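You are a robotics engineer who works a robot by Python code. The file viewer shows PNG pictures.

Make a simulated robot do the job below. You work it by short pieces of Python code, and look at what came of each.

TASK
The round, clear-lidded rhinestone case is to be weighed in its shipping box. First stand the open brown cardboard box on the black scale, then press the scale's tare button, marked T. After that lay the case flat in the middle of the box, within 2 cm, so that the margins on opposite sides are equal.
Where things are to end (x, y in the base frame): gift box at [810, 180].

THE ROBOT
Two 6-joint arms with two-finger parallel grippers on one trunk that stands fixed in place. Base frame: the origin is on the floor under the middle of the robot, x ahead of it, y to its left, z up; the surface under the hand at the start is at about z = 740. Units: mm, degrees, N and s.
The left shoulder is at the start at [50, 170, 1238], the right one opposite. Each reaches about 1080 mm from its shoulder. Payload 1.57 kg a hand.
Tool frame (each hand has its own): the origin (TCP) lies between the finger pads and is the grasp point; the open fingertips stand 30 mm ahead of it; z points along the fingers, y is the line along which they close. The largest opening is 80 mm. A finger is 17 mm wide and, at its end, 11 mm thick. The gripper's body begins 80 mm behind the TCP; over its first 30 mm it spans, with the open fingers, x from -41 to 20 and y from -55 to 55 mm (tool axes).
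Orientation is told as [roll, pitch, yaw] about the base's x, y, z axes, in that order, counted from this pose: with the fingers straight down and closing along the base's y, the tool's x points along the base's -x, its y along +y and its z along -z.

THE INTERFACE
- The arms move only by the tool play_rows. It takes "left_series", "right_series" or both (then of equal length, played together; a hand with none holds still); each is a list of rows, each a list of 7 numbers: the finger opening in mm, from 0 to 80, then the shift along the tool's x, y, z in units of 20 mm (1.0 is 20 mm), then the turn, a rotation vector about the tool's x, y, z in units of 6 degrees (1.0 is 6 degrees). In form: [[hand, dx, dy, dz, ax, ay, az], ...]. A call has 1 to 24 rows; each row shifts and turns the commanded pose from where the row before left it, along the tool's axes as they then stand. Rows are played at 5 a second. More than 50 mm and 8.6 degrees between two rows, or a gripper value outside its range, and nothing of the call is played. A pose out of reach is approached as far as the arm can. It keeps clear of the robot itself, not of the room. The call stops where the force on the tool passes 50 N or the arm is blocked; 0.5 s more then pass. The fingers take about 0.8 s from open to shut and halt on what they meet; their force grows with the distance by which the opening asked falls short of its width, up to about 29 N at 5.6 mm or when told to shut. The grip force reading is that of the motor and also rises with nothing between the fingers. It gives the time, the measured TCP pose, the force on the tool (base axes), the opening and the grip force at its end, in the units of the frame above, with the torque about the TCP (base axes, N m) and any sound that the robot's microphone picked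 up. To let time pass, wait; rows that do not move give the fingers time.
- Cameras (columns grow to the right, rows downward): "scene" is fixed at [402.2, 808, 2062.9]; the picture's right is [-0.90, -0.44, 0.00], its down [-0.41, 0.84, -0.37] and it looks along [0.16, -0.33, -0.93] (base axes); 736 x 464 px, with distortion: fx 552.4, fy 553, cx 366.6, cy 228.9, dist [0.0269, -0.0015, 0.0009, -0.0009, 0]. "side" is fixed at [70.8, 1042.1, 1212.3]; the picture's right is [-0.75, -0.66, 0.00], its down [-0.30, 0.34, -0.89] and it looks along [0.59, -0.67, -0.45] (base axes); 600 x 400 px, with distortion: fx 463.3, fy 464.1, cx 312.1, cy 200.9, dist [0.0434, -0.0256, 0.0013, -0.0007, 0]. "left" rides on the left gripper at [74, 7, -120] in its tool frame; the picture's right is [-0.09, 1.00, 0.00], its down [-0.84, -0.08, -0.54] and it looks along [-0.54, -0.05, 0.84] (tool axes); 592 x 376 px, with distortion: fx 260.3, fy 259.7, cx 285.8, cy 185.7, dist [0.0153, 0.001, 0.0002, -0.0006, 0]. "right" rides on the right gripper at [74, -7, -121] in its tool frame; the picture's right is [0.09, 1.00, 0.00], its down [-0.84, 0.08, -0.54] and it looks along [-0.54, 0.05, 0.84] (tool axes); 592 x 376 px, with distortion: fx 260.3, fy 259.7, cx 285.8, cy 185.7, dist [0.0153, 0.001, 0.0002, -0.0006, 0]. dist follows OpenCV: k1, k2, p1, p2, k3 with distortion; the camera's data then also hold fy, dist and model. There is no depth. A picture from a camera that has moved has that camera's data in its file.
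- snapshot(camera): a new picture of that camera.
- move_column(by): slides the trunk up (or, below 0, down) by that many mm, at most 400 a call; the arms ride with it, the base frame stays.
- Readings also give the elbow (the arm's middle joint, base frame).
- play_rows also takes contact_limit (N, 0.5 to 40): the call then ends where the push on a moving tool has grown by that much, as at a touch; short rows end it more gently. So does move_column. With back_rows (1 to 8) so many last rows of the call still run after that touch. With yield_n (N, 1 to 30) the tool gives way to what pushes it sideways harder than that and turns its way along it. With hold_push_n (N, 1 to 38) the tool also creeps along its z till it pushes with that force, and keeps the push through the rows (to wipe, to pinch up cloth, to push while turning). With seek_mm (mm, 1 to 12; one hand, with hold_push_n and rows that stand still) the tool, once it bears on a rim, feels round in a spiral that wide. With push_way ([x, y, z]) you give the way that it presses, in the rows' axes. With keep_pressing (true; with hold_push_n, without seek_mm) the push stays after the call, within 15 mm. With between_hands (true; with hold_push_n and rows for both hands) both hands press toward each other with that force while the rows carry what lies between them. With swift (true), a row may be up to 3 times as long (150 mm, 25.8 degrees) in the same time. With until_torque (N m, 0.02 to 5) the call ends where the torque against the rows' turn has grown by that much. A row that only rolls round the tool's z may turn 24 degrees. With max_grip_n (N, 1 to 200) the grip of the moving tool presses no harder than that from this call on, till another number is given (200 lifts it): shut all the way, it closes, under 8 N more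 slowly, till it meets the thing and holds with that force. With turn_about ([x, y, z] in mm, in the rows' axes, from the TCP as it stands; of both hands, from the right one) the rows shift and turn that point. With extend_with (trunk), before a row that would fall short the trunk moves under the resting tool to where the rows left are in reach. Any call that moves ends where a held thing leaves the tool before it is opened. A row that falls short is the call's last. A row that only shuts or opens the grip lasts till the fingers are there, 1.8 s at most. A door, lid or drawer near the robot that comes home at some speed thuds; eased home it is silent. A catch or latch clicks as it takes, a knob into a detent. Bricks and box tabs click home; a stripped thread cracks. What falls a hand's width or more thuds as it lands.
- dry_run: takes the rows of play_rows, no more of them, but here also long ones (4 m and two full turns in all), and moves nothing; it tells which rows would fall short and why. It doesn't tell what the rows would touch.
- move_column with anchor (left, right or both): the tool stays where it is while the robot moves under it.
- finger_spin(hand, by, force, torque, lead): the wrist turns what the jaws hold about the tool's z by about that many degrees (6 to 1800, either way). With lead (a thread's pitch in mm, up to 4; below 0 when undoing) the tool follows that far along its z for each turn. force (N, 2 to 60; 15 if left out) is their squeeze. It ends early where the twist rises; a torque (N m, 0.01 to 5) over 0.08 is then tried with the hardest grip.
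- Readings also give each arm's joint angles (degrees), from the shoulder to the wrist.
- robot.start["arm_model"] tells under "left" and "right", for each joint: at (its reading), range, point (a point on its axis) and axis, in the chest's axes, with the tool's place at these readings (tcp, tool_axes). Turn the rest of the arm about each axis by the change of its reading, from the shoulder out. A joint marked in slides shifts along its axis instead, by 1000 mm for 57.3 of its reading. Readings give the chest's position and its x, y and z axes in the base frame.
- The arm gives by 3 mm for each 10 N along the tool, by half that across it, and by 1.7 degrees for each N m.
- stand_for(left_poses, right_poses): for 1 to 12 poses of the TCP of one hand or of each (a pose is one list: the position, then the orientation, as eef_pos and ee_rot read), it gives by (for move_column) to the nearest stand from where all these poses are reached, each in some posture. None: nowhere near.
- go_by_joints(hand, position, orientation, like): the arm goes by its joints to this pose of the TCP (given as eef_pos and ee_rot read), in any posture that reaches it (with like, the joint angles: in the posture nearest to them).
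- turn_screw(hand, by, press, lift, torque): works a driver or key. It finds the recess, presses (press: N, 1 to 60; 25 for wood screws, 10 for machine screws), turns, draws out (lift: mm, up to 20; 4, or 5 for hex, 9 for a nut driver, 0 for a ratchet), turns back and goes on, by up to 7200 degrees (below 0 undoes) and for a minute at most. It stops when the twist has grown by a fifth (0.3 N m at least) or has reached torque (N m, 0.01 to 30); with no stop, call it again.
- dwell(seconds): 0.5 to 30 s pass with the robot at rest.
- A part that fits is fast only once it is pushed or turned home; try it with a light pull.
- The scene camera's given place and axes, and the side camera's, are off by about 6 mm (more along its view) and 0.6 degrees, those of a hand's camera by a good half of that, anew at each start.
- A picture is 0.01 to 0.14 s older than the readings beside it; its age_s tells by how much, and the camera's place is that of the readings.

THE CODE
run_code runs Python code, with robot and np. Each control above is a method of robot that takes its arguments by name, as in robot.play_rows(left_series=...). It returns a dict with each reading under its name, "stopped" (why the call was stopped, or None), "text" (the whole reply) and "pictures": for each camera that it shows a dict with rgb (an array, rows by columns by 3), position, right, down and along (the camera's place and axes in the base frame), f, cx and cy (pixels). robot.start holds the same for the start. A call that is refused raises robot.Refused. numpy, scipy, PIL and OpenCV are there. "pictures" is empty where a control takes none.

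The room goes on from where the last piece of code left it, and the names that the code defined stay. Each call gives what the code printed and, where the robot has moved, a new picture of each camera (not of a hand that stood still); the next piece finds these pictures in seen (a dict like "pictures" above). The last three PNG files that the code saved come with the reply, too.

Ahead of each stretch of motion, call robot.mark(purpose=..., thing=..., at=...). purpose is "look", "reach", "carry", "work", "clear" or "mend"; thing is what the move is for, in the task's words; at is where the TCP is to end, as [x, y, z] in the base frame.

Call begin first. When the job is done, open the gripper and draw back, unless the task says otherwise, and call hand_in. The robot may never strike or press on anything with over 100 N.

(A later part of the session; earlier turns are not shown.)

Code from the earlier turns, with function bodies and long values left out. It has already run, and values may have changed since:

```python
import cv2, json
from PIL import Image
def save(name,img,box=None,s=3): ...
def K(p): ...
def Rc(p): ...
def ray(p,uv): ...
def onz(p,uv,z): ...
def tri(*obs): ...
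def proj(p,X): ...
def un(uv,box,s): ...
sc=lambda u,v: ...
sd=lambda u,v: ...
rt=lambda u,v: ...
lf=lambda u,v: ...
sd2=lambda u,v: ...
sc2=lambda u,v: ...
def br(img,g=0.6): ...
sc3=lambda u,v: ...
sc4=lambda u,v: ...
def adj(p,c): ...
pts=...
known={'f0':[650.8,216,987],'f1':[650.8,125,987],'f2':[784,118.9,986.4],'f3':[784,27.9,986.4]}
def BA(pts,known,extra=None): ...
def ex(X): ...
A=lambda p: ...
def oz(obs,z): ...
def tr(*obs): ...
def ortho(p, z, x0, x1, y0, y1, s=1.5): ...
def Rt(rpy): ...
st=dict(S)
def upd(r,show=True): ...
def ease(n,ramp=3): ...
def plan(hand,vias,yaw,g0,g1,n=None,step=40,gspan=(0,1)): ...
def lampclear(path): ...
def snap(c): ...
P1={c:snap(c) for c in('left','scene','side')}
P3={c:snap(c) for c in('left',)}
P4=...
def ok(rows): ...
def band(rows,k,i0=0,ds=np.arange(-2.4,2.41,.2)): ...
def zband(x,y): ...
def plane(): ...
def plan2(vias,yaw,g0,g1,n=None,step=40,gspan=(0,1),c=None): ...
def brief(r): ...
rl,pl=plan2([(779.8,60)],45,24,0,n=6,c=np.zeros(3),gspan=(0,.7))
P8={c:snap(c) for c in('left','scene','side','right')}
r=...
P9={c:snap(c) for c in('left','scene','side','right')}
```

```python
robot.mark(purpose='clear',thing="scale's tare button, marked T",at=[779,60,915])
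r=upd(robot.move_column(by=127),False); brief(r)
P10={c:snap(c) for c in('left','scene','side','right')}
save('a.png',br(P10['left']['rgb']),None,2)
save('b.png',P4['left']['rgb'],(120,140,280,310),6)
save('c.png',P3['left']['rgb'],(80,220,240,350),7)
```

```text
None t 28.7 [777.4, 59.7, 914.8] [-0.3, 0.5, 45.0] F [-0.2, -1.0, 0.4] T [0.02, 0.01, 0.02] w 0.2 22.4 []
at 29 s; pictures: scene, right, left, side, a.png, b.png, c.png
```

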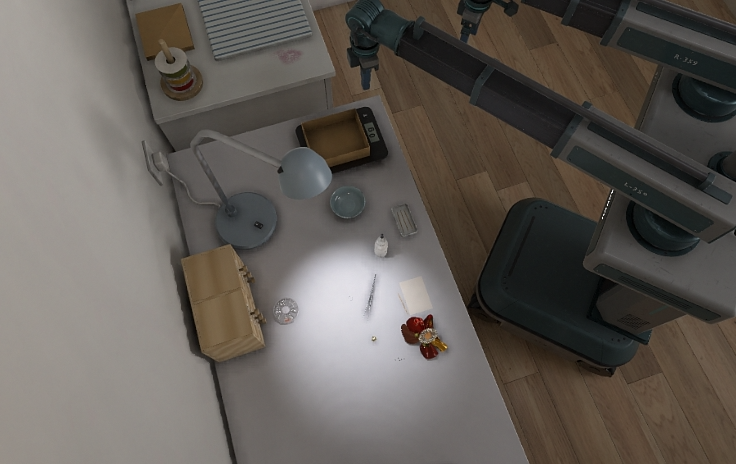

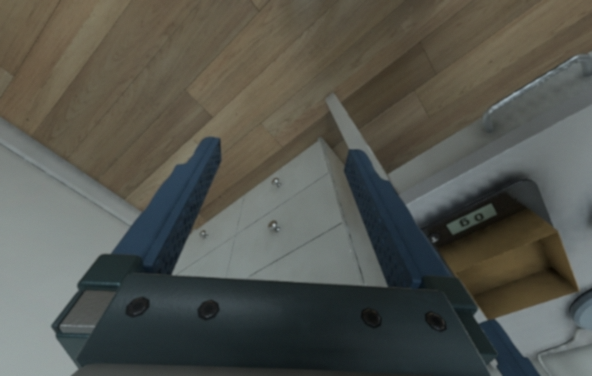

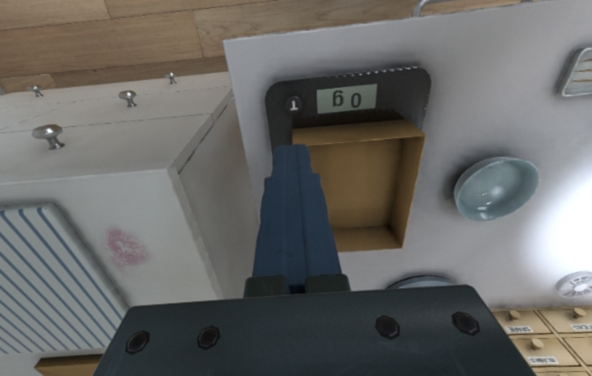

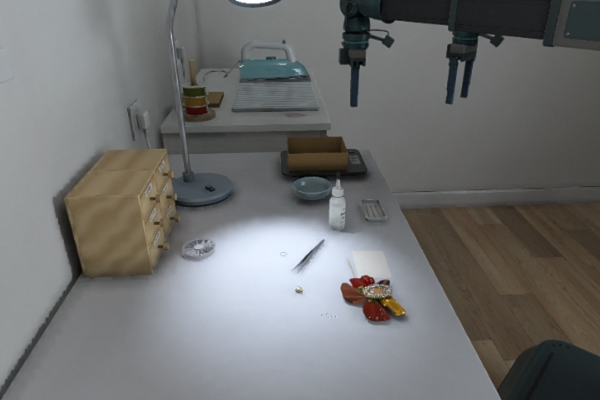

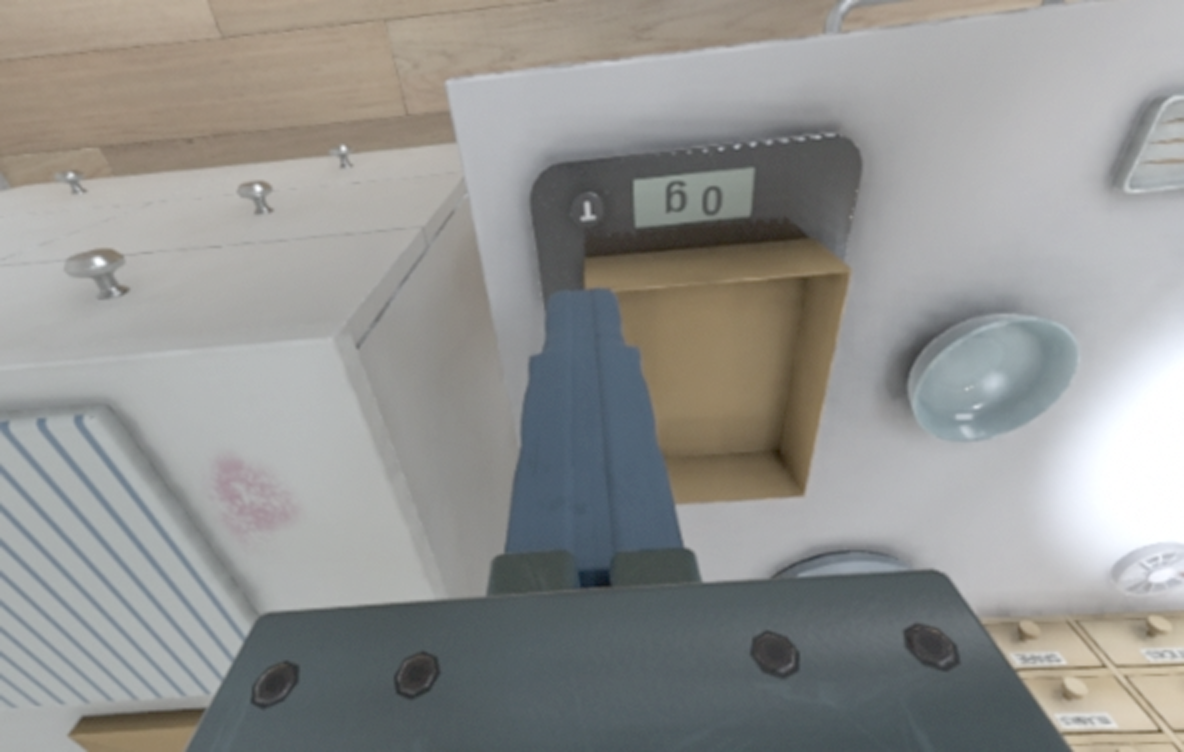

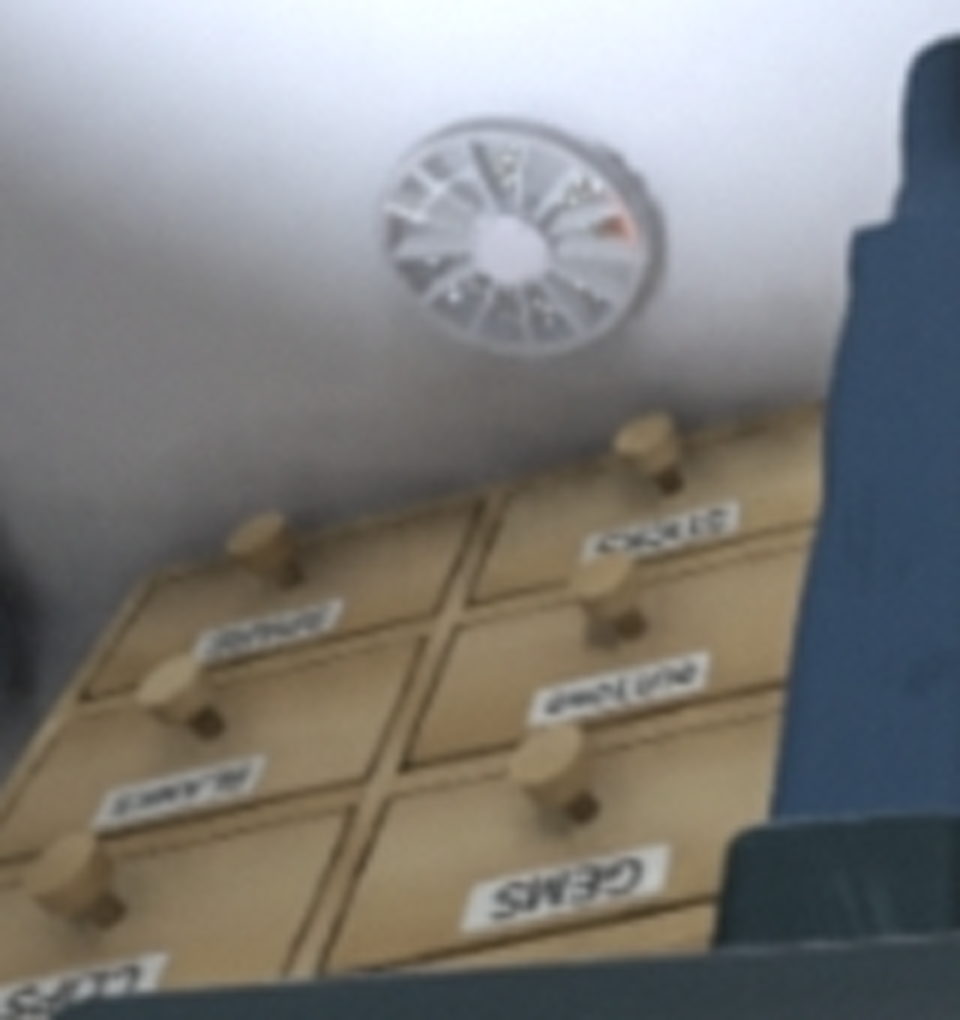

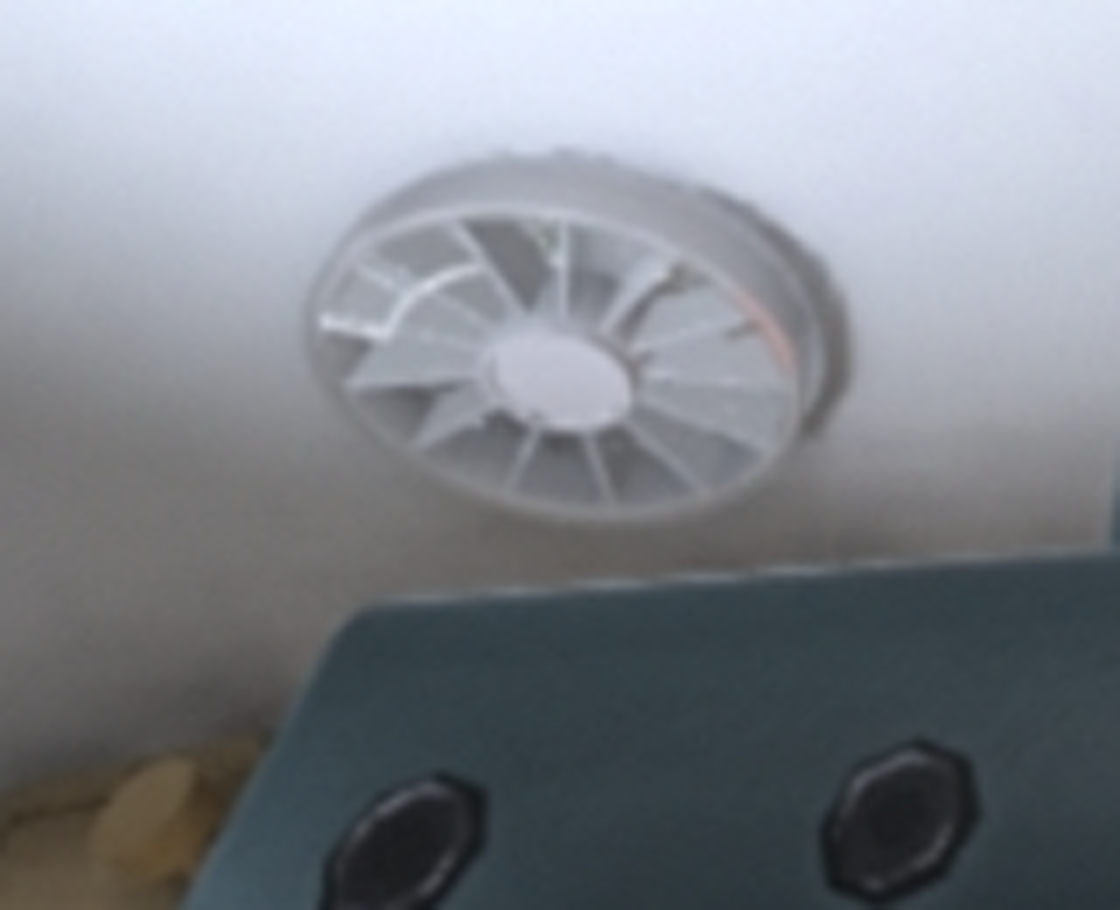

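```python
l1=lambda u,v:(P1['left'],un((u,v),(0,0),2.5))
l4=lambda u,v:(P4['left'],un((u,v),(120,140),6))
l3=lambda u,v:(P3['left'],un((u,v),(80,220),7))
l8=lambda u,v:(P8['left'],un((u,v),(0,0),2))
l9=lambda u,v:(P9['left'],un((u,v),(0,0),2))
l10=lambda u,v:(P10['left'],un((u,v),(0,0),2))
s8=lambda u,v:(P8['scene'],un((u,v),(270,70),7))
d8=lambda u,v:(P8['side'],un((u,v),(230,80),6))
pts2={k:list(v) for k,v in pts.items()}
pts2['b0']+=[l1(735,358)];pts2['b1']+=[l1(711,53)];pts2['b2']+=[l1(989,20)];pts2['b3']+=[l1(953,339)]
pts2['case']+=[l1(543,390),l4(509,249),l3(564,381)]
pts2['sw']+=[l1(241,493)]
pts2['T']+=[l8(591,253),l10(588,210)]
pts2['tc']+=[l8(412,92),l9(357,107),l10(447,81)]
pts2['L0']+=[l8(649,215),l9(675,272),l10(634,179)]
pts2['L1']+=[l8(802,200),l9(879,253),l10(755,167)]
pts2['L2']+=[l8(796,260),l9(864,326),l10(751,217)]
pts2['L3']+=[l8(650,274),l9(675,342),l10(635,228)]
pts2['n0']=[s8(220,375),d8(346,346)]
pts2['n1']=[s8(601,271),d8(671,342)]
pts2['n2']=[s8(700,535),d8(706,432),l8(932,337),l9(1074,448),l10(850,269)]
pts2['n3']=[d8(349,441),l10(804,495)]
pts2['knob']=[l4(545,757),sd(327,234)]
def ex2(X):
    z=np.array([X[n][2] for n in('n0','n1','n2','n3')])
    return ex(X)+list((z-z.mean())/.5)+list((X['n0']+X['n2']-X['n1']-X['n3'])[:2]/.7)
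C,X,o=BA(pts2,known,ex2)
print(o.cost,C)
for n in X: print(n,X[n])
BOX=np.mean([X[n] for n in('n0','n1','n2','n3')],0); print('box',BOX)
print('case by hand cam',tr(l1(543,390),l4(509,249),l3(564,381)))
zc=X['case'][2]
E=np.array([oz(l3(*uv),zc) for uv in[(305,325),(345,245),(500,200),(680,245),(808,390),(770,480),(610,523),(420,470)]])
print(np.linalg.norm(E[:,:2]-X['case'][:2],axis=1))
u=np.array([.7071,.7071]);v=np.array([-.7071,.7071])
for n in('knob','d0','d1'): d=(X[n]-X['case'])[:2]; print(n,d@u,d@v,X[n][2])
print('case bottom edge',[np.linalg.norm(oz(l3(620,165),z)[:2]-X['case'][:2]) for z in(735,737,739)])
```

```text
42.67206442815383 {'scene': array([-2.76, -3.35, -2.14, -0.64,  0.07, -0.5 ]), 'side': array([-3.26,  2.45, -4.13,  0.11,  0.32, -0.06]), 'left': array([-4.97, -1.44,  0.81, -0.08,  0.12,  0.24]), 'right': array([-0.63,  1.35, -5.46, -0.1 ,  0.05,  0.06])}
b0 [615.64 720.99 783.94]
b1 [490.87 640.16 784.08]
b2 [422.83 743.75 783.98]
b3 [547.58 824.98 784.23]
case [706.86 629.56 750.32]
T [776.16  62.07 760.33]
tc [777.12 -28.38 737.91]
sw [870.37 473.47 764.42]
bead [488.04 594.39 740.26]
bot [569.7  388.52 858.73]
d0 [860.37 573.54 887.7 ]
d1 [710.7  723.85 887.88]
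d2 [788.64 802.49 887.76]
L0 [749.8   70.4  758.39]
L1 [707.38 113.24 757.94]
L2 [724.24 130.8  758.16]
L3 [767.4   88.04 758.43]
logo [861.26 226.39 758.23]
f0 [649.71 216.59 987.17]
f1 [649.27 125.58 986.84]
f2 [782.54 119.51 986.69]
f3 [782.78  28.35 985.7 ]
n0 [902.09 184.01 803.15]
n1 [796.64  79.63 803.05]
n2 [710.87 165.68 803.48]
n3 [816.19 270.06 803.04]
knob [737.87 674.76 855.7 ]
box [806.45 174.85 803.18]
case by hand cam (array([706.8, 629.5, 750.4]), [0.3, 0.6, 0.9])
[29.71 30.59 31.62 31.58 31.02 30.54 29.44 28.5 ]
knob 53.891010244805095 10.033889518855197 855.7013828349908
d0 68.93642886688748 -148.15210653658283 887.6996388952304
d1 69.38532776685216 63.956520909915625 887.8832421557718
case bottom edge [np.float64(22.97122661042197), np.float64(25.214014611216736), np.float64(27.57933981211257)]
at 29 s; pictures: none, as the robot has not moved
```

```python
print(tr(sc2(680,425),sd2(500,-15)))
cpl=plane()
rl,pl=plan2([(600,245),(530,425),(590,550),(706,628.7)],45,0,80,c=cpl,step=42,gspan=(.45,.9))
print(len(rl),pl,lampclear(pl))
for k in (1,7,14,len(rl)): print(k,band(rl,k,ds=np.arange(-4,4.1,.5)))
```

```text
(array([ 703. ,  456.7, 1167.3]), [3.4, 3.4])
[ 0. -0.] [-2.81  3.12]
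[139.01 189.32] [-3.94  0.5 ]
[-68.14 -92.79] [-2.25  2.69]
[-131.07  215.47] [-5.94 -1.  ]
plane -0.21254904776117353 [ 0.33 -0.66] [-0.37  0.12  0.25  0.  ]
21 [[768.97  67.4  914.59]
 [752.14  82.82 914.6 ]
 [727.05 106.13 914.61]
 [698.23 133.81 914.62]
 [670.17 162.26 914.63]
 [643.16 191.69 914.64]
 [617.47 222.29 914.65]
 [593.36 254.14 914.66]
 [571.28 287.43 914.68]
 [552.25 322.55 914.69]
 [537.82 359.76 914.7 ]
 [530.16 398.91 914.71]
 [531.67 438.73 914.72]
 [542.56 477.09 914.73]
 [560.76 512.6  914.75]
 [584.83 544.43 914.76]
 [613.87 571.81 914.77]
 [646.42 594.94 914.78]
 [675.9  612.37 914.79]
 [695.94 623.31 914.8 ]
 [706.   628.7  914.8 ]] [319. 308. 290. 266. 239. 214. 192. 172. 156. 143. 132. 122. 112. 102.
  93.  88.  87.  86.  84.  81.  80.]
1 (np.float64(-2.0), np.float64(2.5))
7 (np.float64(-2.0), np.float64(2.5))
14 (np.float64(1.0), np.float64(4.0))
21 (np.float64(2.0), np.float64(4.0))
at 29 s; pictures: scene, side
```

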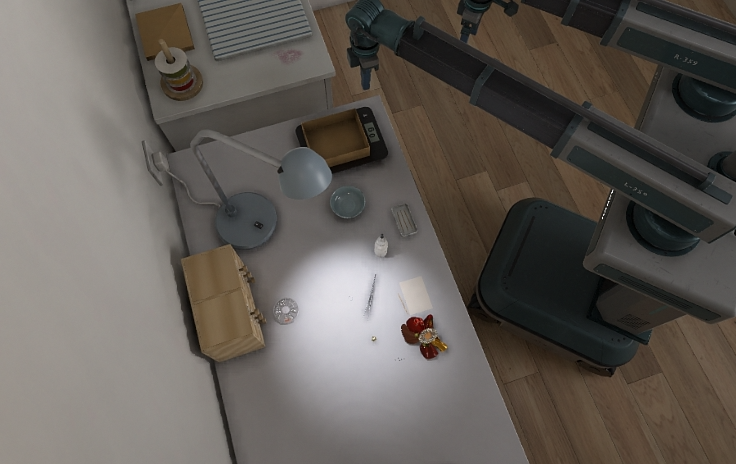

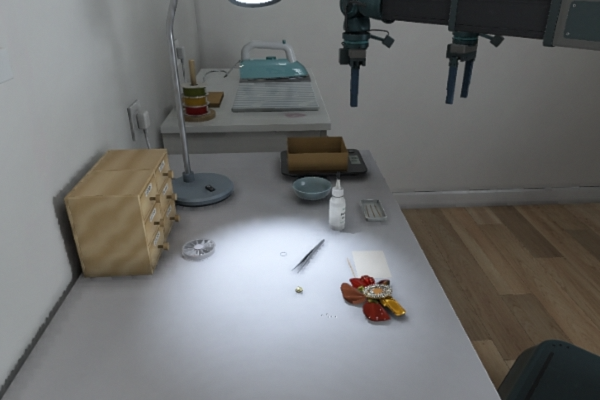

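```python
def centre(rows,stride=4):
    rows=[list(x) for x in rows]; i0=0
    ks=list(range(stride,len(rows)-1,stride))+[len(rows)]
    for k in ks:
        b=band(rows,k,i0,ds=np.arange(-5,5.1,.4)); d=float(np.mean(b)); print(k,np.round(b,1),end='; ')
        for x in rows[i0:k]: x[3]+=d/20/(k-i0)
        i0=k
    print(); return rows
rl,pl=plan('left',[(595,245),(523,430),(585,556),(706,628.7)],45,0,80,step=42,gspan=(.45,.9))
print(len(rl),lampclear(pl))
rl=centre(rl,3); print(ok(rl))
```

```text
21 [319. 308. 290. 266. 240. 215. 193. 174. 159. 147. 137. 128. 119. 109.
 101.  96.  93.  91.  86.  82.  80.]
3 [-2.6  1.8]; 6 [-3.8  1. ]; 9 [-2.6  2.2]; 12 [-0.6  4.2]; 15 [-1.4  3. ]; 18 [-1.8  3. ]; 21 [-3.   1.8]; 
True
at 29 s; pictures: scene, side
```

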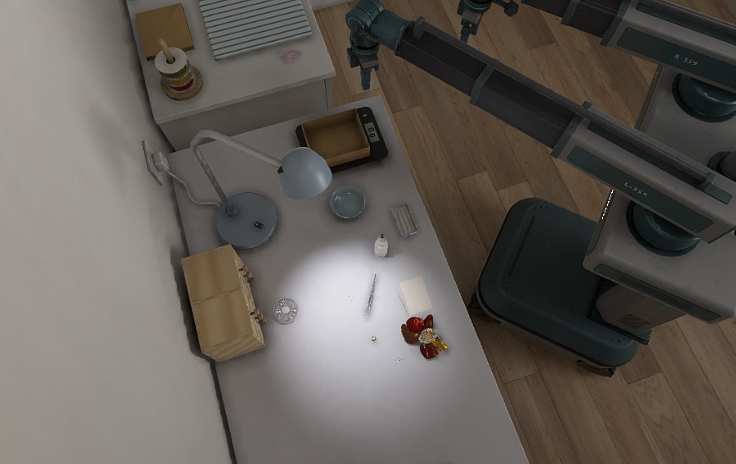

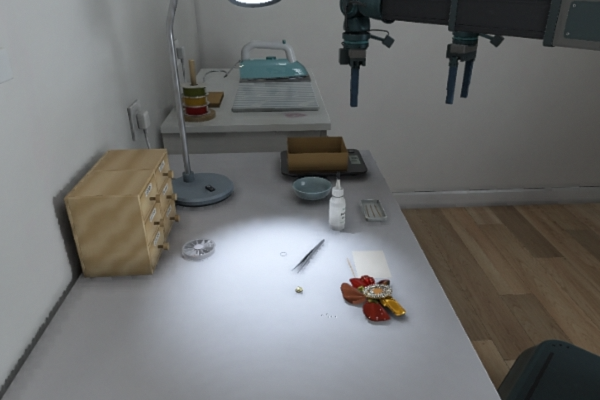

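```python
robot.mark(purpose='reach',thing='round, clear-lidded rhinestone case',at=[706,629,771.5])
r=upd(robot.play_rows(left_series=rl),False); brief(r)
P11={c:snap(c) for c in('left','scene','side')}
im=ortho(A(P11['left']),750.3,630,790,550,710,6)
q=np.array(st['left_eef_pos']); R=Rt(st['left_ee_rot'])
def px(w,x1=790,y1=710,s=6): return (int(round((y1-w[1])*s)),int(round((x1-w[0])*s)))
for sg in(1,-1):
    cv2.polylines(im,[np.array([px(q+R@[a,sg*b,30]) for a,b in[(-8.5,40),(8.5,40),(8.5,51),(-8.5,51)]])],True,(255,0,0),1)
cv2.circle(im,px(q+R@[0,0,30]),3,(255,0,0),-1)
Image.fromarray(im).save('a.png')
save('b.png',br(P11['left']['rgb']),None,2)
```

```text
None t 33.0 [586.7, 555.7, 915.1] [-0.1, -0.2, 44.9] F [0.4, -0.9, -0.8] T [0.0, -0.02, 0.0] w 64.4 0.0 ["left hand out of reach, approached as far as the arm can: row 17 (row 17: the arm can't take that pose from this posture; short by 30.0 mm and 0.0 degrees)"]
at 33 s; pictures: scene, left, side, a.png, b.png
```

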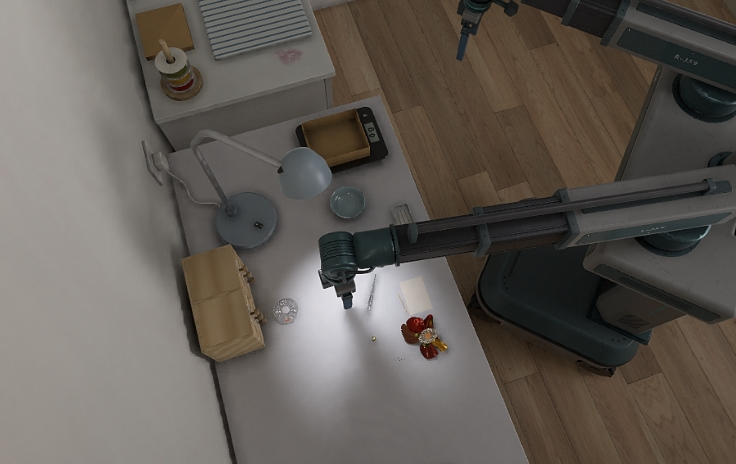

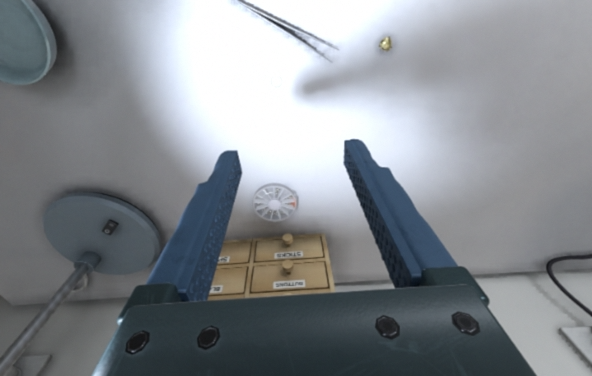

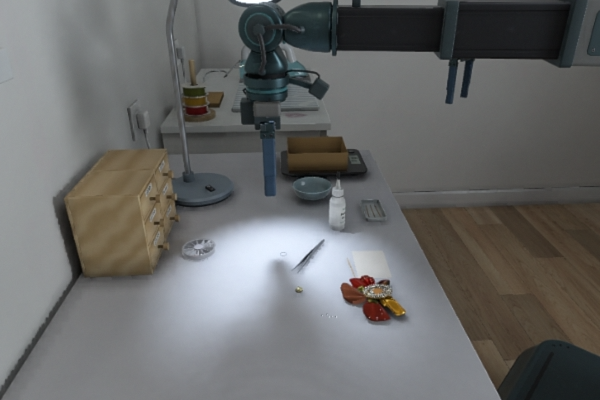

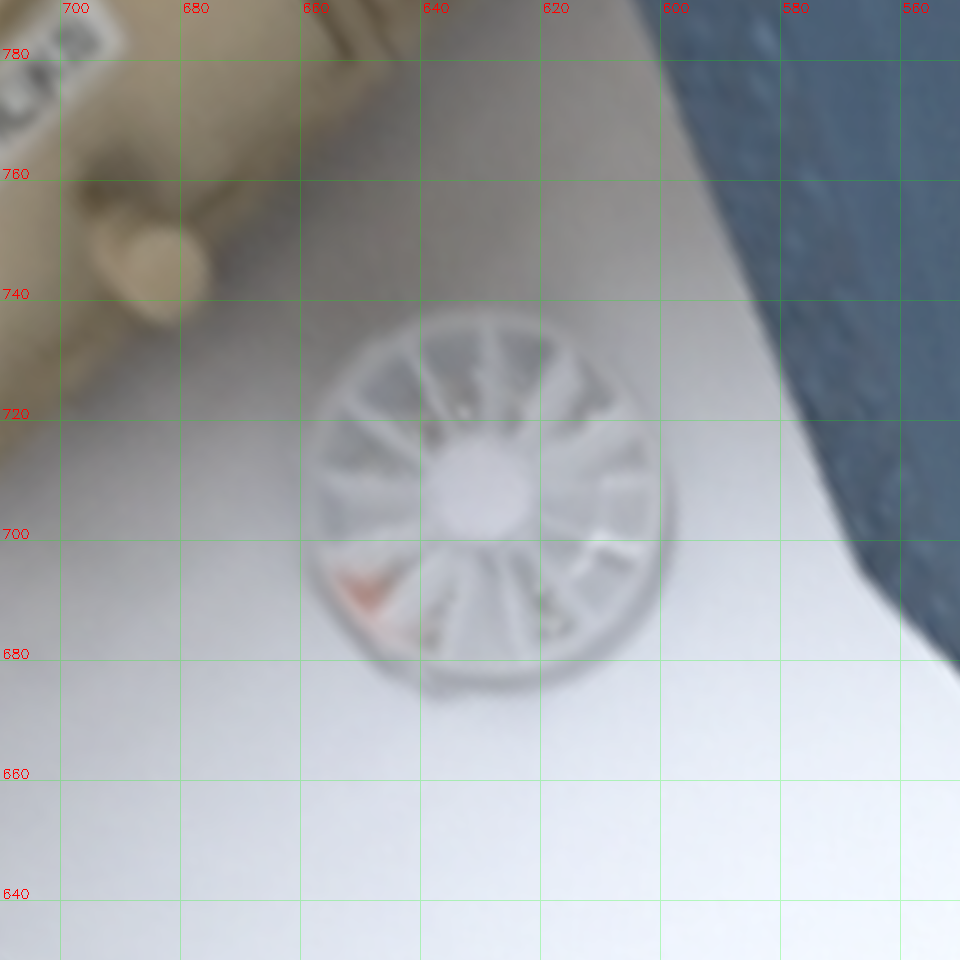

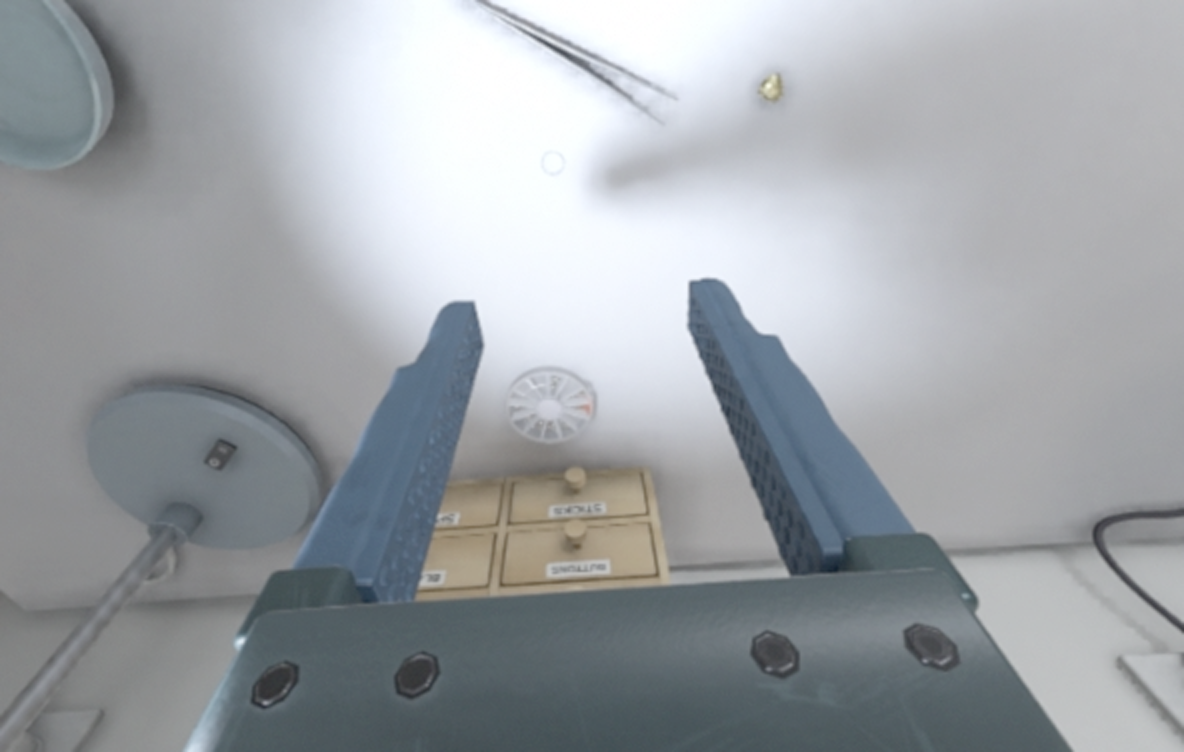

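```python
print(r['text'])
print(np.round(np.array(rl),3))
print(zband(0,0))
rl2,pl=plan('left',[(706.2,629)],45,65,80,n=7,gspan=(0,.5))
print(lampclear(pl))
for k in range(1,8): print(k,np.round(band(rl2,k,ds=np.arange(-5,5.1,.4)),1))
```

```text
t: 33.0
left_eef_pos: [586.7, 555.7, 915.1]
left_ee_rot: [-0.1, -0.2, 44.9]
left_ft_force: [0.4, -0.9, -0.8]
left_torque: [0.0, -0.02, 0.0]
left_grip_width: 64.4
left_grip_force: 0.0
left_joint angles: [35.8, 0.0, 7.6, 7.2, 0.2, -89.7, 9.1]
left_elbow: [502.0, 494.5, 1137.5]
left hand out of reach, approached as far as the arm can: row 17 (row 17: the arm can't take that pose from this posture; short by 30.0 mm and 0.0 degrees)
right_eef_pos: [598.5, -171.1, 915.2]
right_ee_rot: [-0.1, 0.1, 0.0]
right_ft_force: [0.3, 0.2, -0.6]
right_torque: [-0.04, 0.0, -0.02]
right_grip_width: 80.0
right_grip_force: 0.1
right_joint angles: [0.2, 0.0, 4.2, 4.3, 0.0, -90.0, -0.2]
right_elbow: [499.2, -170.7, 1134.0]
left joints allow a turn about the tool's z of: [180.0, -160.0]
trunk travel left (down, up): [-642.0, 328.0]
chest position: [1.6, 1.3, 1136.6]
chest axes: [[1.0, 0.0, -0.0012], [0.0, 1.0, -0.0006], [0.0012, 0.0006, 1.0]]
[[ 0.    0.04  0.58 -0.01 -0.   -0.    0.  ]
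 [ 0.    0.07  1.16 -0.01 -0.   -0.    0.  ]
 [ 0.    0.09  1.74 -0.01 -0.   -0.    0.  ]
 [ 0.    0.07  2.03 -0.03 -0.   -0.01  0.  ]
 [ 0.    0.01  2.03 -0.03 -0.   -0.01  0.  ]
 [ 0.   -0.06  2.03 -0.03 -0.   -0.01  0.  ]
 [ 0.   -0.16  2.02 -0.01 -0.   -0.01  0.  ]
 [ 0.   -0.26  2.01 -0.01 -0.   -0.01  0.  ]
 [ 0.   -0.39  1.99 -0.01 -0.   -0.01  0.  ]
 [ 4.66 -0.57  1.95  0.02 -0.   -0.01  0.  ]
 [13.12 -0.82  1.86  0.02 -0.   -0.01  0.  ]
 [21.59 -1.13  1.68  0.02 -0.   -0.01  0.  ]
 [30.05 -1.48  1.38  0.01 -0.   -0.01  0.  ]
 [38.52 -1.76  1.    0.01 -0.   -0.01  0.  ]
 [46.98 -1.93  0.62  0.01 -0.   -0.01  0.  ]
 [55.45 -2.01  0.26  0.01 -0.   -0.01  0.  ]
 [63.91 -2.02 -0.12  0.01 -0.   -0.01  0.  ]
 [72.38 -1.98 -0.44  0.01 -0.   -0.01  0.  ]
 [80.   -1.66 -0.54 -0.01 -0.   -0.    0.  ]
 [80.   -1.09 -0.4  -0.01 -0.   -0.    0.  ]
 [80.   -0.54 -0.2  -0.01 -0.   -0.    0.  ]]
[-2.9375, 2.9375]
[91. 87. 85. 83. 82. 81. 80.]
1 [-2.2  2.6]
2 [-1.8  3. ]
3 [-1.4  3.4]
4 [-1.   3.8]
5 [-1.   3.8]
6 [-1.  3.]
7 [-1.4  3. ]
at 33 s; pictures: scene, side
```

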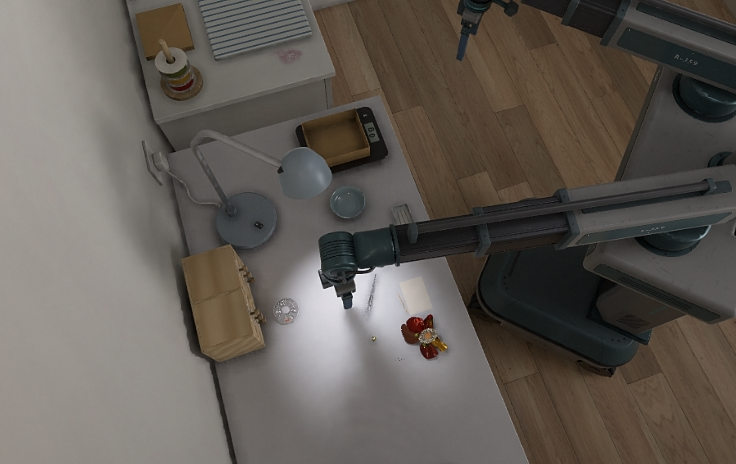

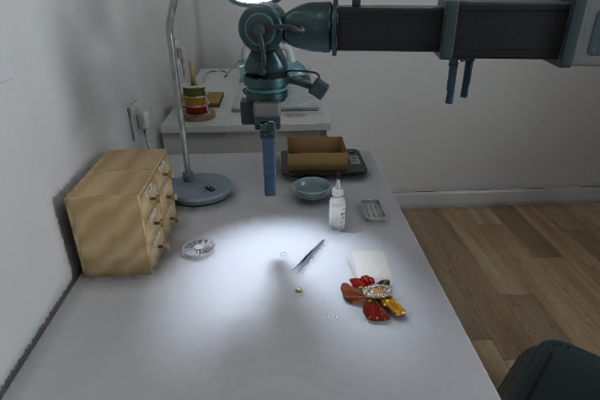

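```python
rl2,pl=plan('left',[(707.2,629.7)],45,70,80,n=7,gspan=(0,.3))
for x in rl2[:4]: x[3]+=.8/20/4
assert ok(rl2)
robot.mark(purpose='reach',thing='round, clear-lidded rhinestone case',at=[706,629,771.5])
r=upd(robot.play_rows(left_series=rl2),False); brief(r)
def aimview(P,z=750.3):
    im=ortho(A(P['left']),z,630,790,550,710,6)
    q=np.array(st['left_eef_pos']); R=Rt(st['left_ee_rot'])
    for sg in(1,-1):
        cv2.polylines(im,[np.array([px(q+R@[a,sg*b,30]) for a,b in[(-8.5,40),(8.5,40),(8.5,51),(-8.5,51)]])],True,(255,0,0),1)
    cv2.circle(im,px(q+R@[0,0,30]),3,(255,0,0),-1)
    Image.fromarray(im).save('a.png')
P12={c:snap(c) for c in('left','scene','side')}
aimview(P12)
save('b.png',br(P12['side']['rgb']),(110,60,290,280),5)
```

```text
None t 34.9 [706.5, 631.8, 914.5] [-0.2, 0.1, 44.9] F [0.6, 0.0, 0.5] T [-0.01, 0.0, -0.03] w 79.4 0.0 []
at 35 s; pictures: scene, left, side, a.png, b.png
```

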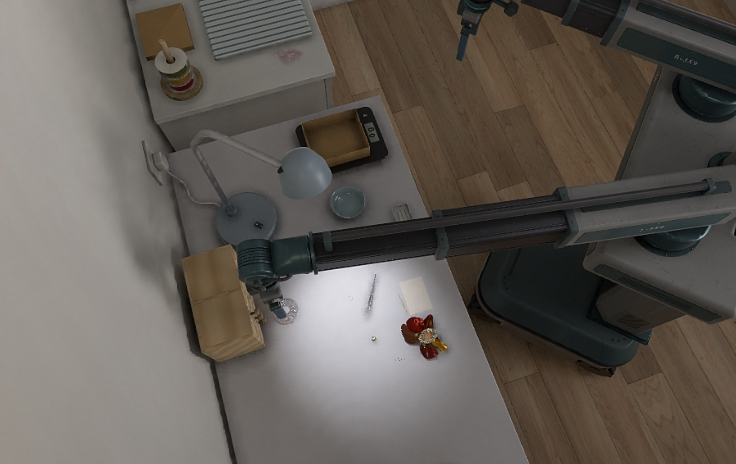

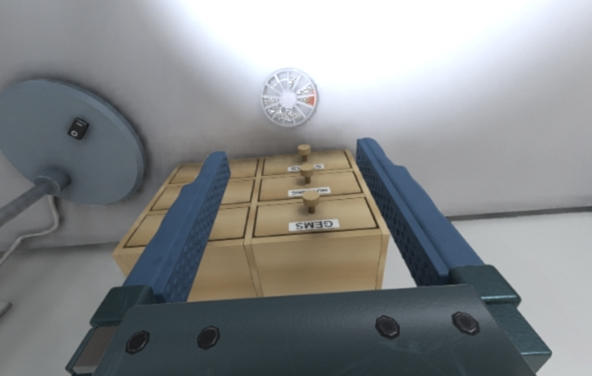

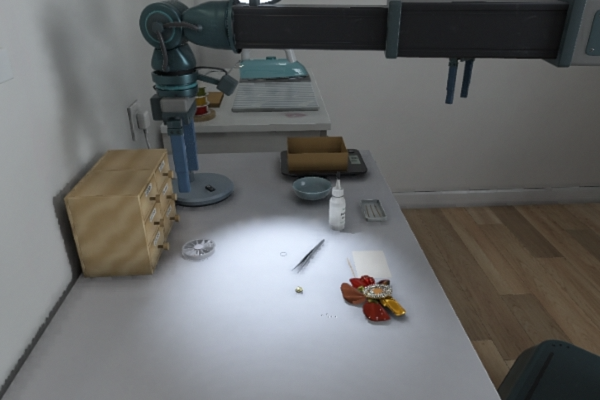

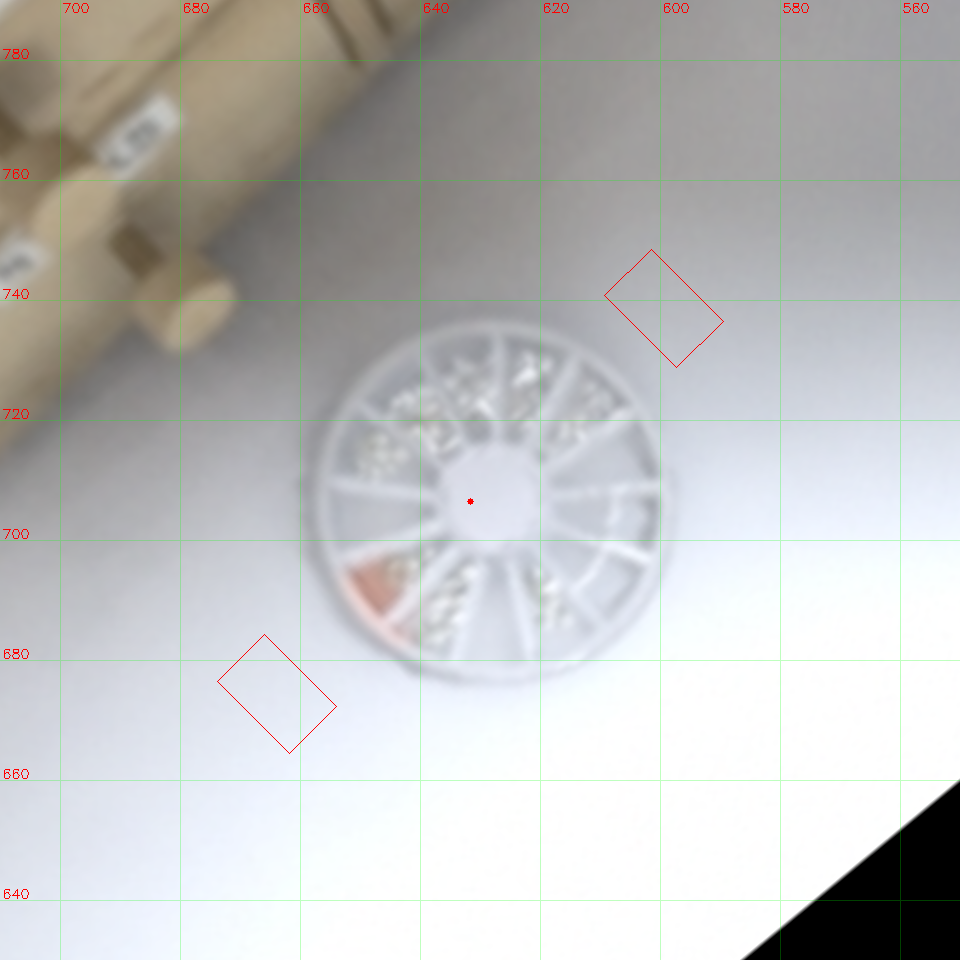

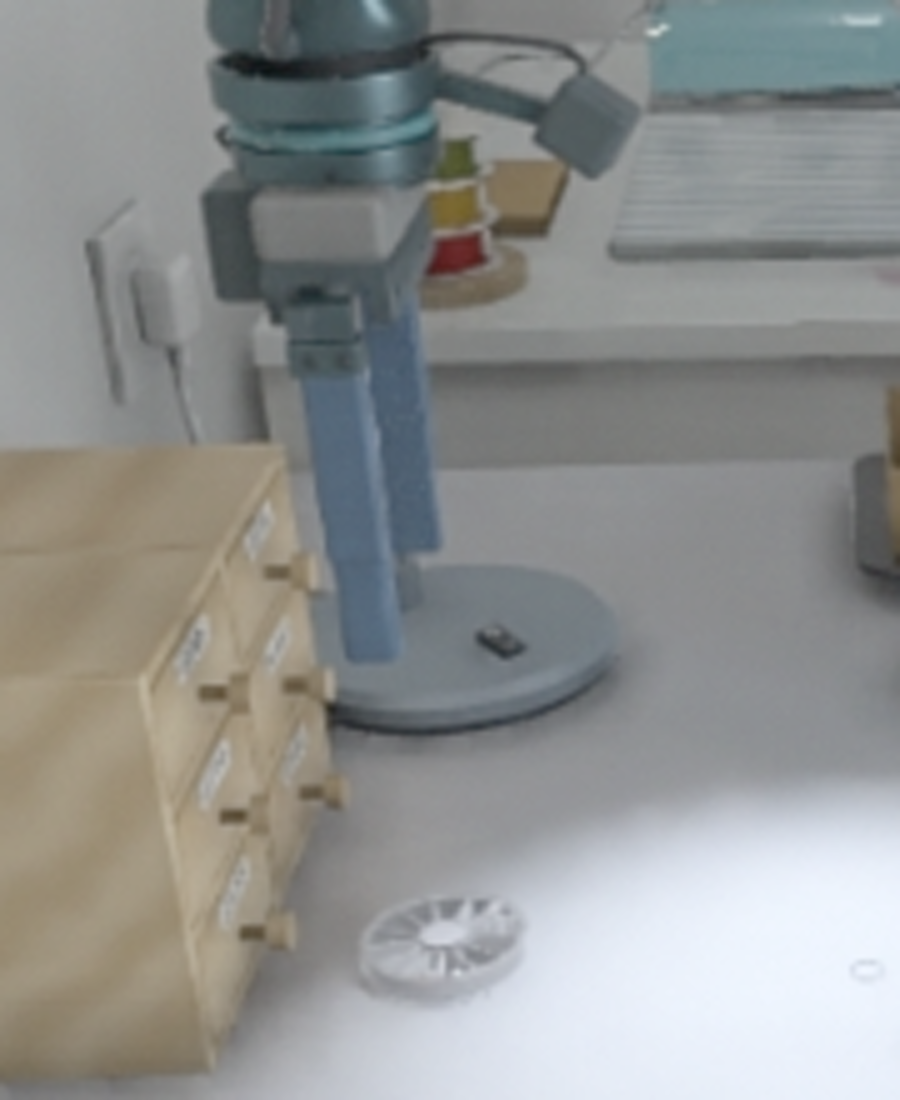

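```python
kn=tr((P12['left'],(310,194.5)),l4(545,757),sd(327,234)); print(kn,(kn[0][:2]-st['left_eef_pos'][:2])@u)
r=upd(robot.move_column(by=-126),False); brief(r)
if not r['stopped']:
    r=upd(robot.move_column(by=-(st['left_eef_pos'][2]-771.5),contact_limit=3),False); brief(r)
P13={c:snap(c) for c in('left','scene','side')}
aimview(P13)
save('b.png',br(P13['side']['rgb']),(130,130,270,280),7)
```

```text
(array([736.1, 674.6, 856.4]), [1.7, 0.3, 1.6]) 51.19404000000006
None t 36.9 [708.2, 631.8, 789.9] [-0.2, 0.1, 44.9] F [0.1, 0.4, 0.1] T [0.01, 0.0, 0.01] w 79.4 0.1 []
None t 38.5 [707.9, 631.9, 771.3] [-0.2, 0.1, 44.9] F [0.1, 0.5, 0.4] T [0.01, 0.0, -0.03] w 79.4 0.2 []
at 39 s; pictures: scene, right, left, side, a.png, b.png
```

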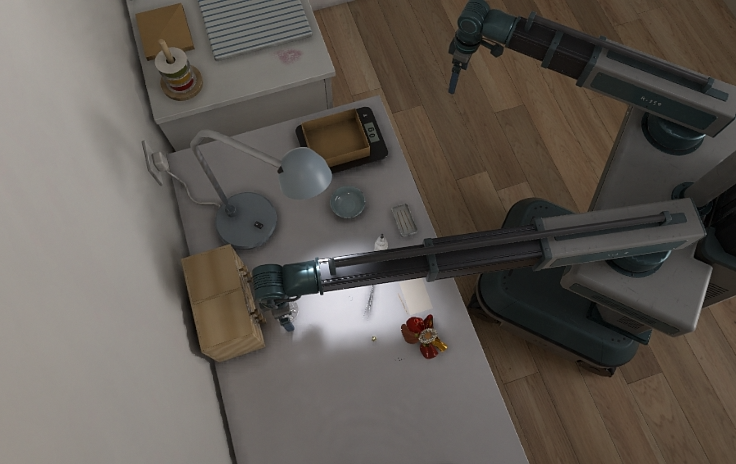

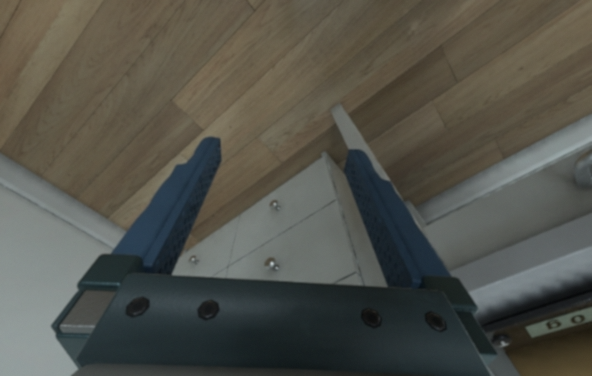

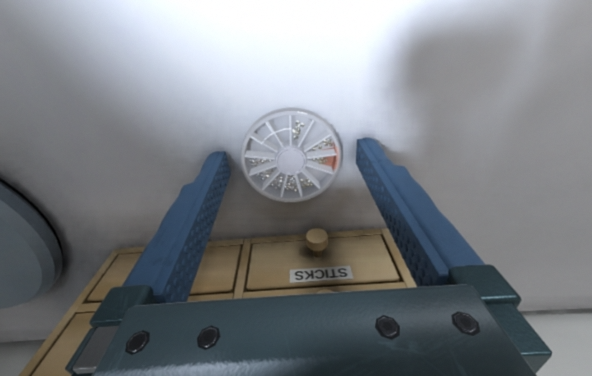

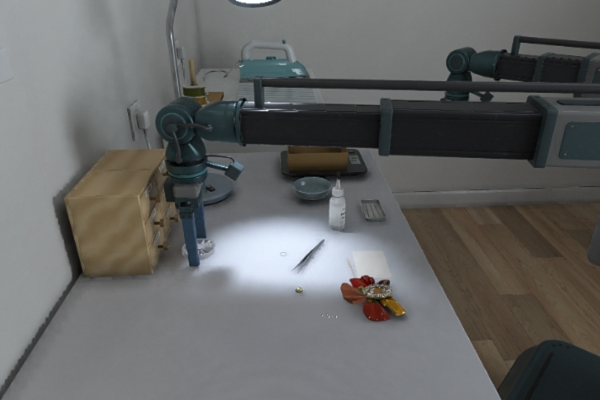

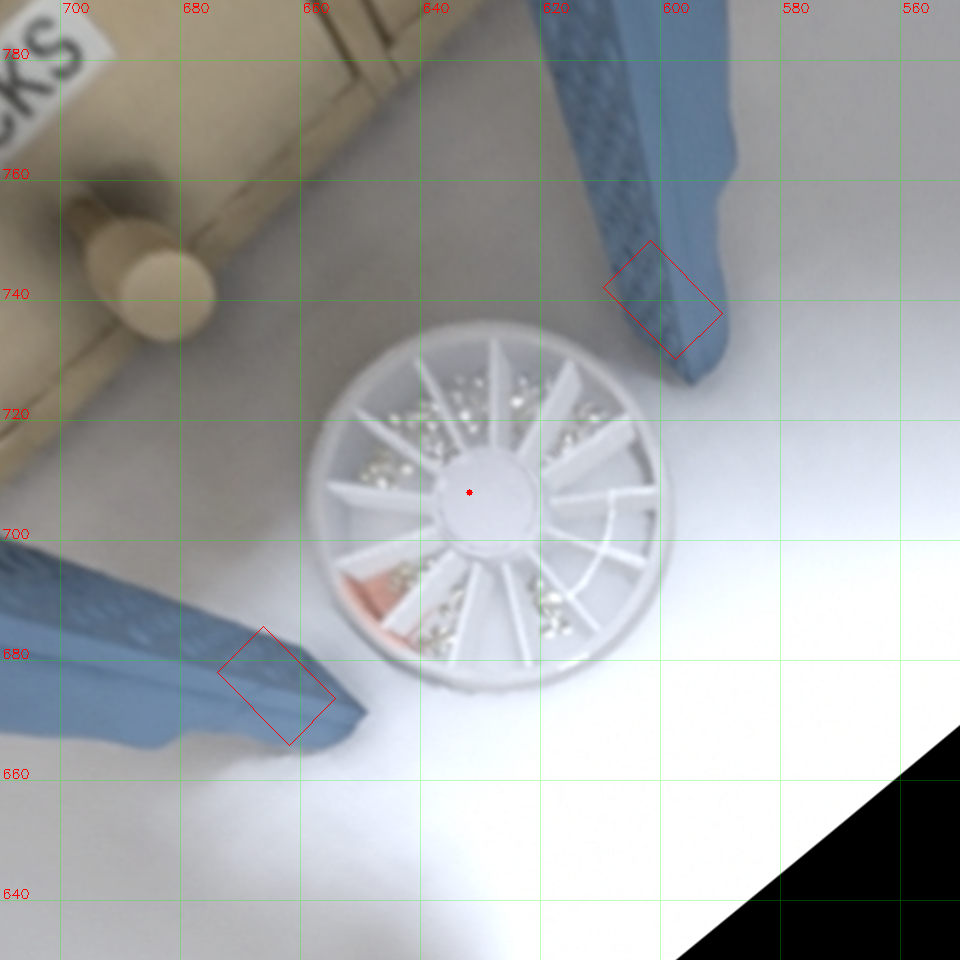

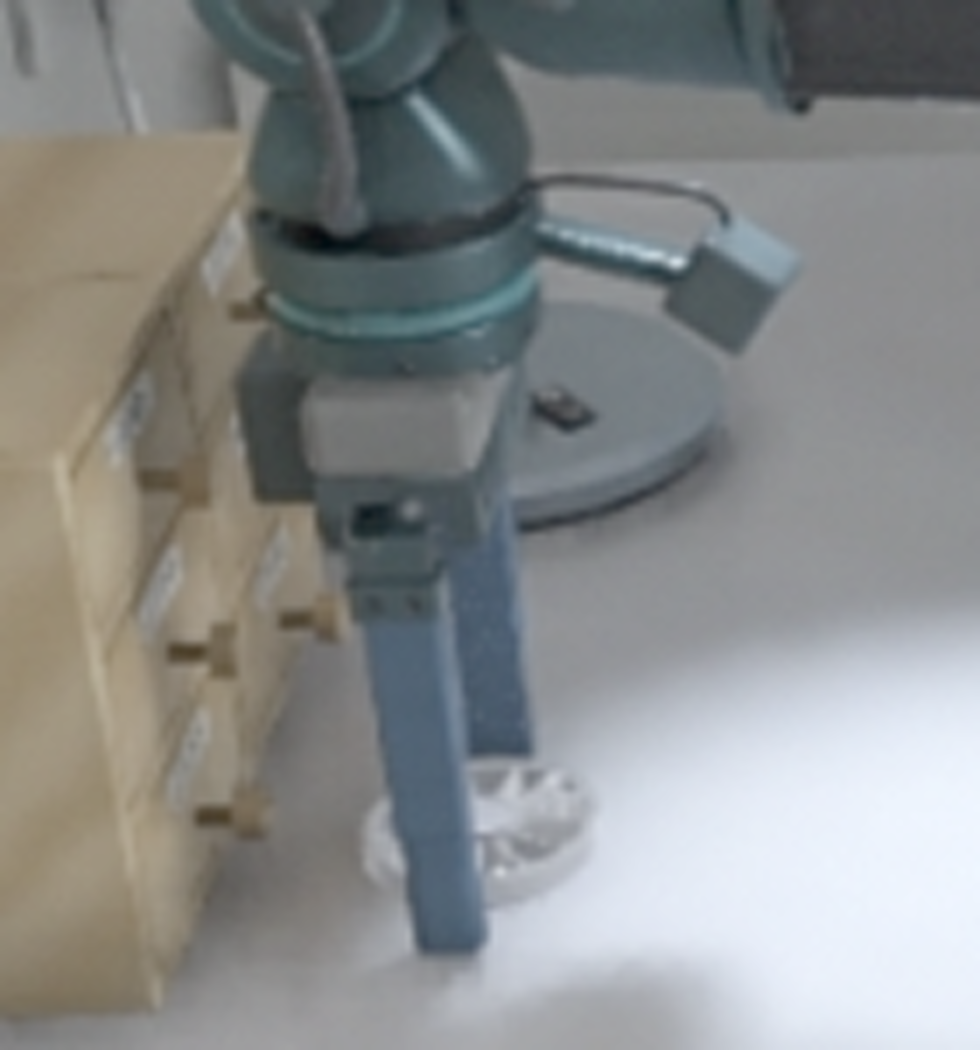

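```python
r=upd(robot.play_rows(left_series=[[74,.15,-.03,0,0,0,0],[0,0,0,0,0,0,0]],max_grip_n=15),False); brief(r)
P14={c:snap(c) for c in('left','side')}
zgrip=st['left_eef_pos'][2]
if 55<r['left_grip_width']<64 and r['left_grip_force']>8:
    robot.mark(purpose='carry',thing='round, clear-lidded rhinestone case',at=[806.5,175,792])
    r=upd(robot.move_column(by=145),False); brief(r)
P15={c:snap(c) for c in('left','scene','side')}
save('a.png',np.hstack([P14['left']['rgb'][80:240,200:390],P15['left']['rgb'][80:240,200:390]]),None,4)
save('b.png',br(P15['side']['rgb']),(130,100,270,280),6)
```

```text
None t 39.8 [705.9, 629.3, 770.4] [-0.1, 0.4, 45.0] F [-0.3, 1.2, 0.1] T [0.01, 0.01, 0.02] w 60.5 13.5 []
None t 41.8 [706.8, 629.6, 917.1] [-0.1, 0.4, 45.0] F [0.1, -0.4, -0.4] T [-0.02, 0.03, -0.02] w 60.5 13.2 []
at 42 s; pictures: scene, right, left, side, a.png, b.png
```

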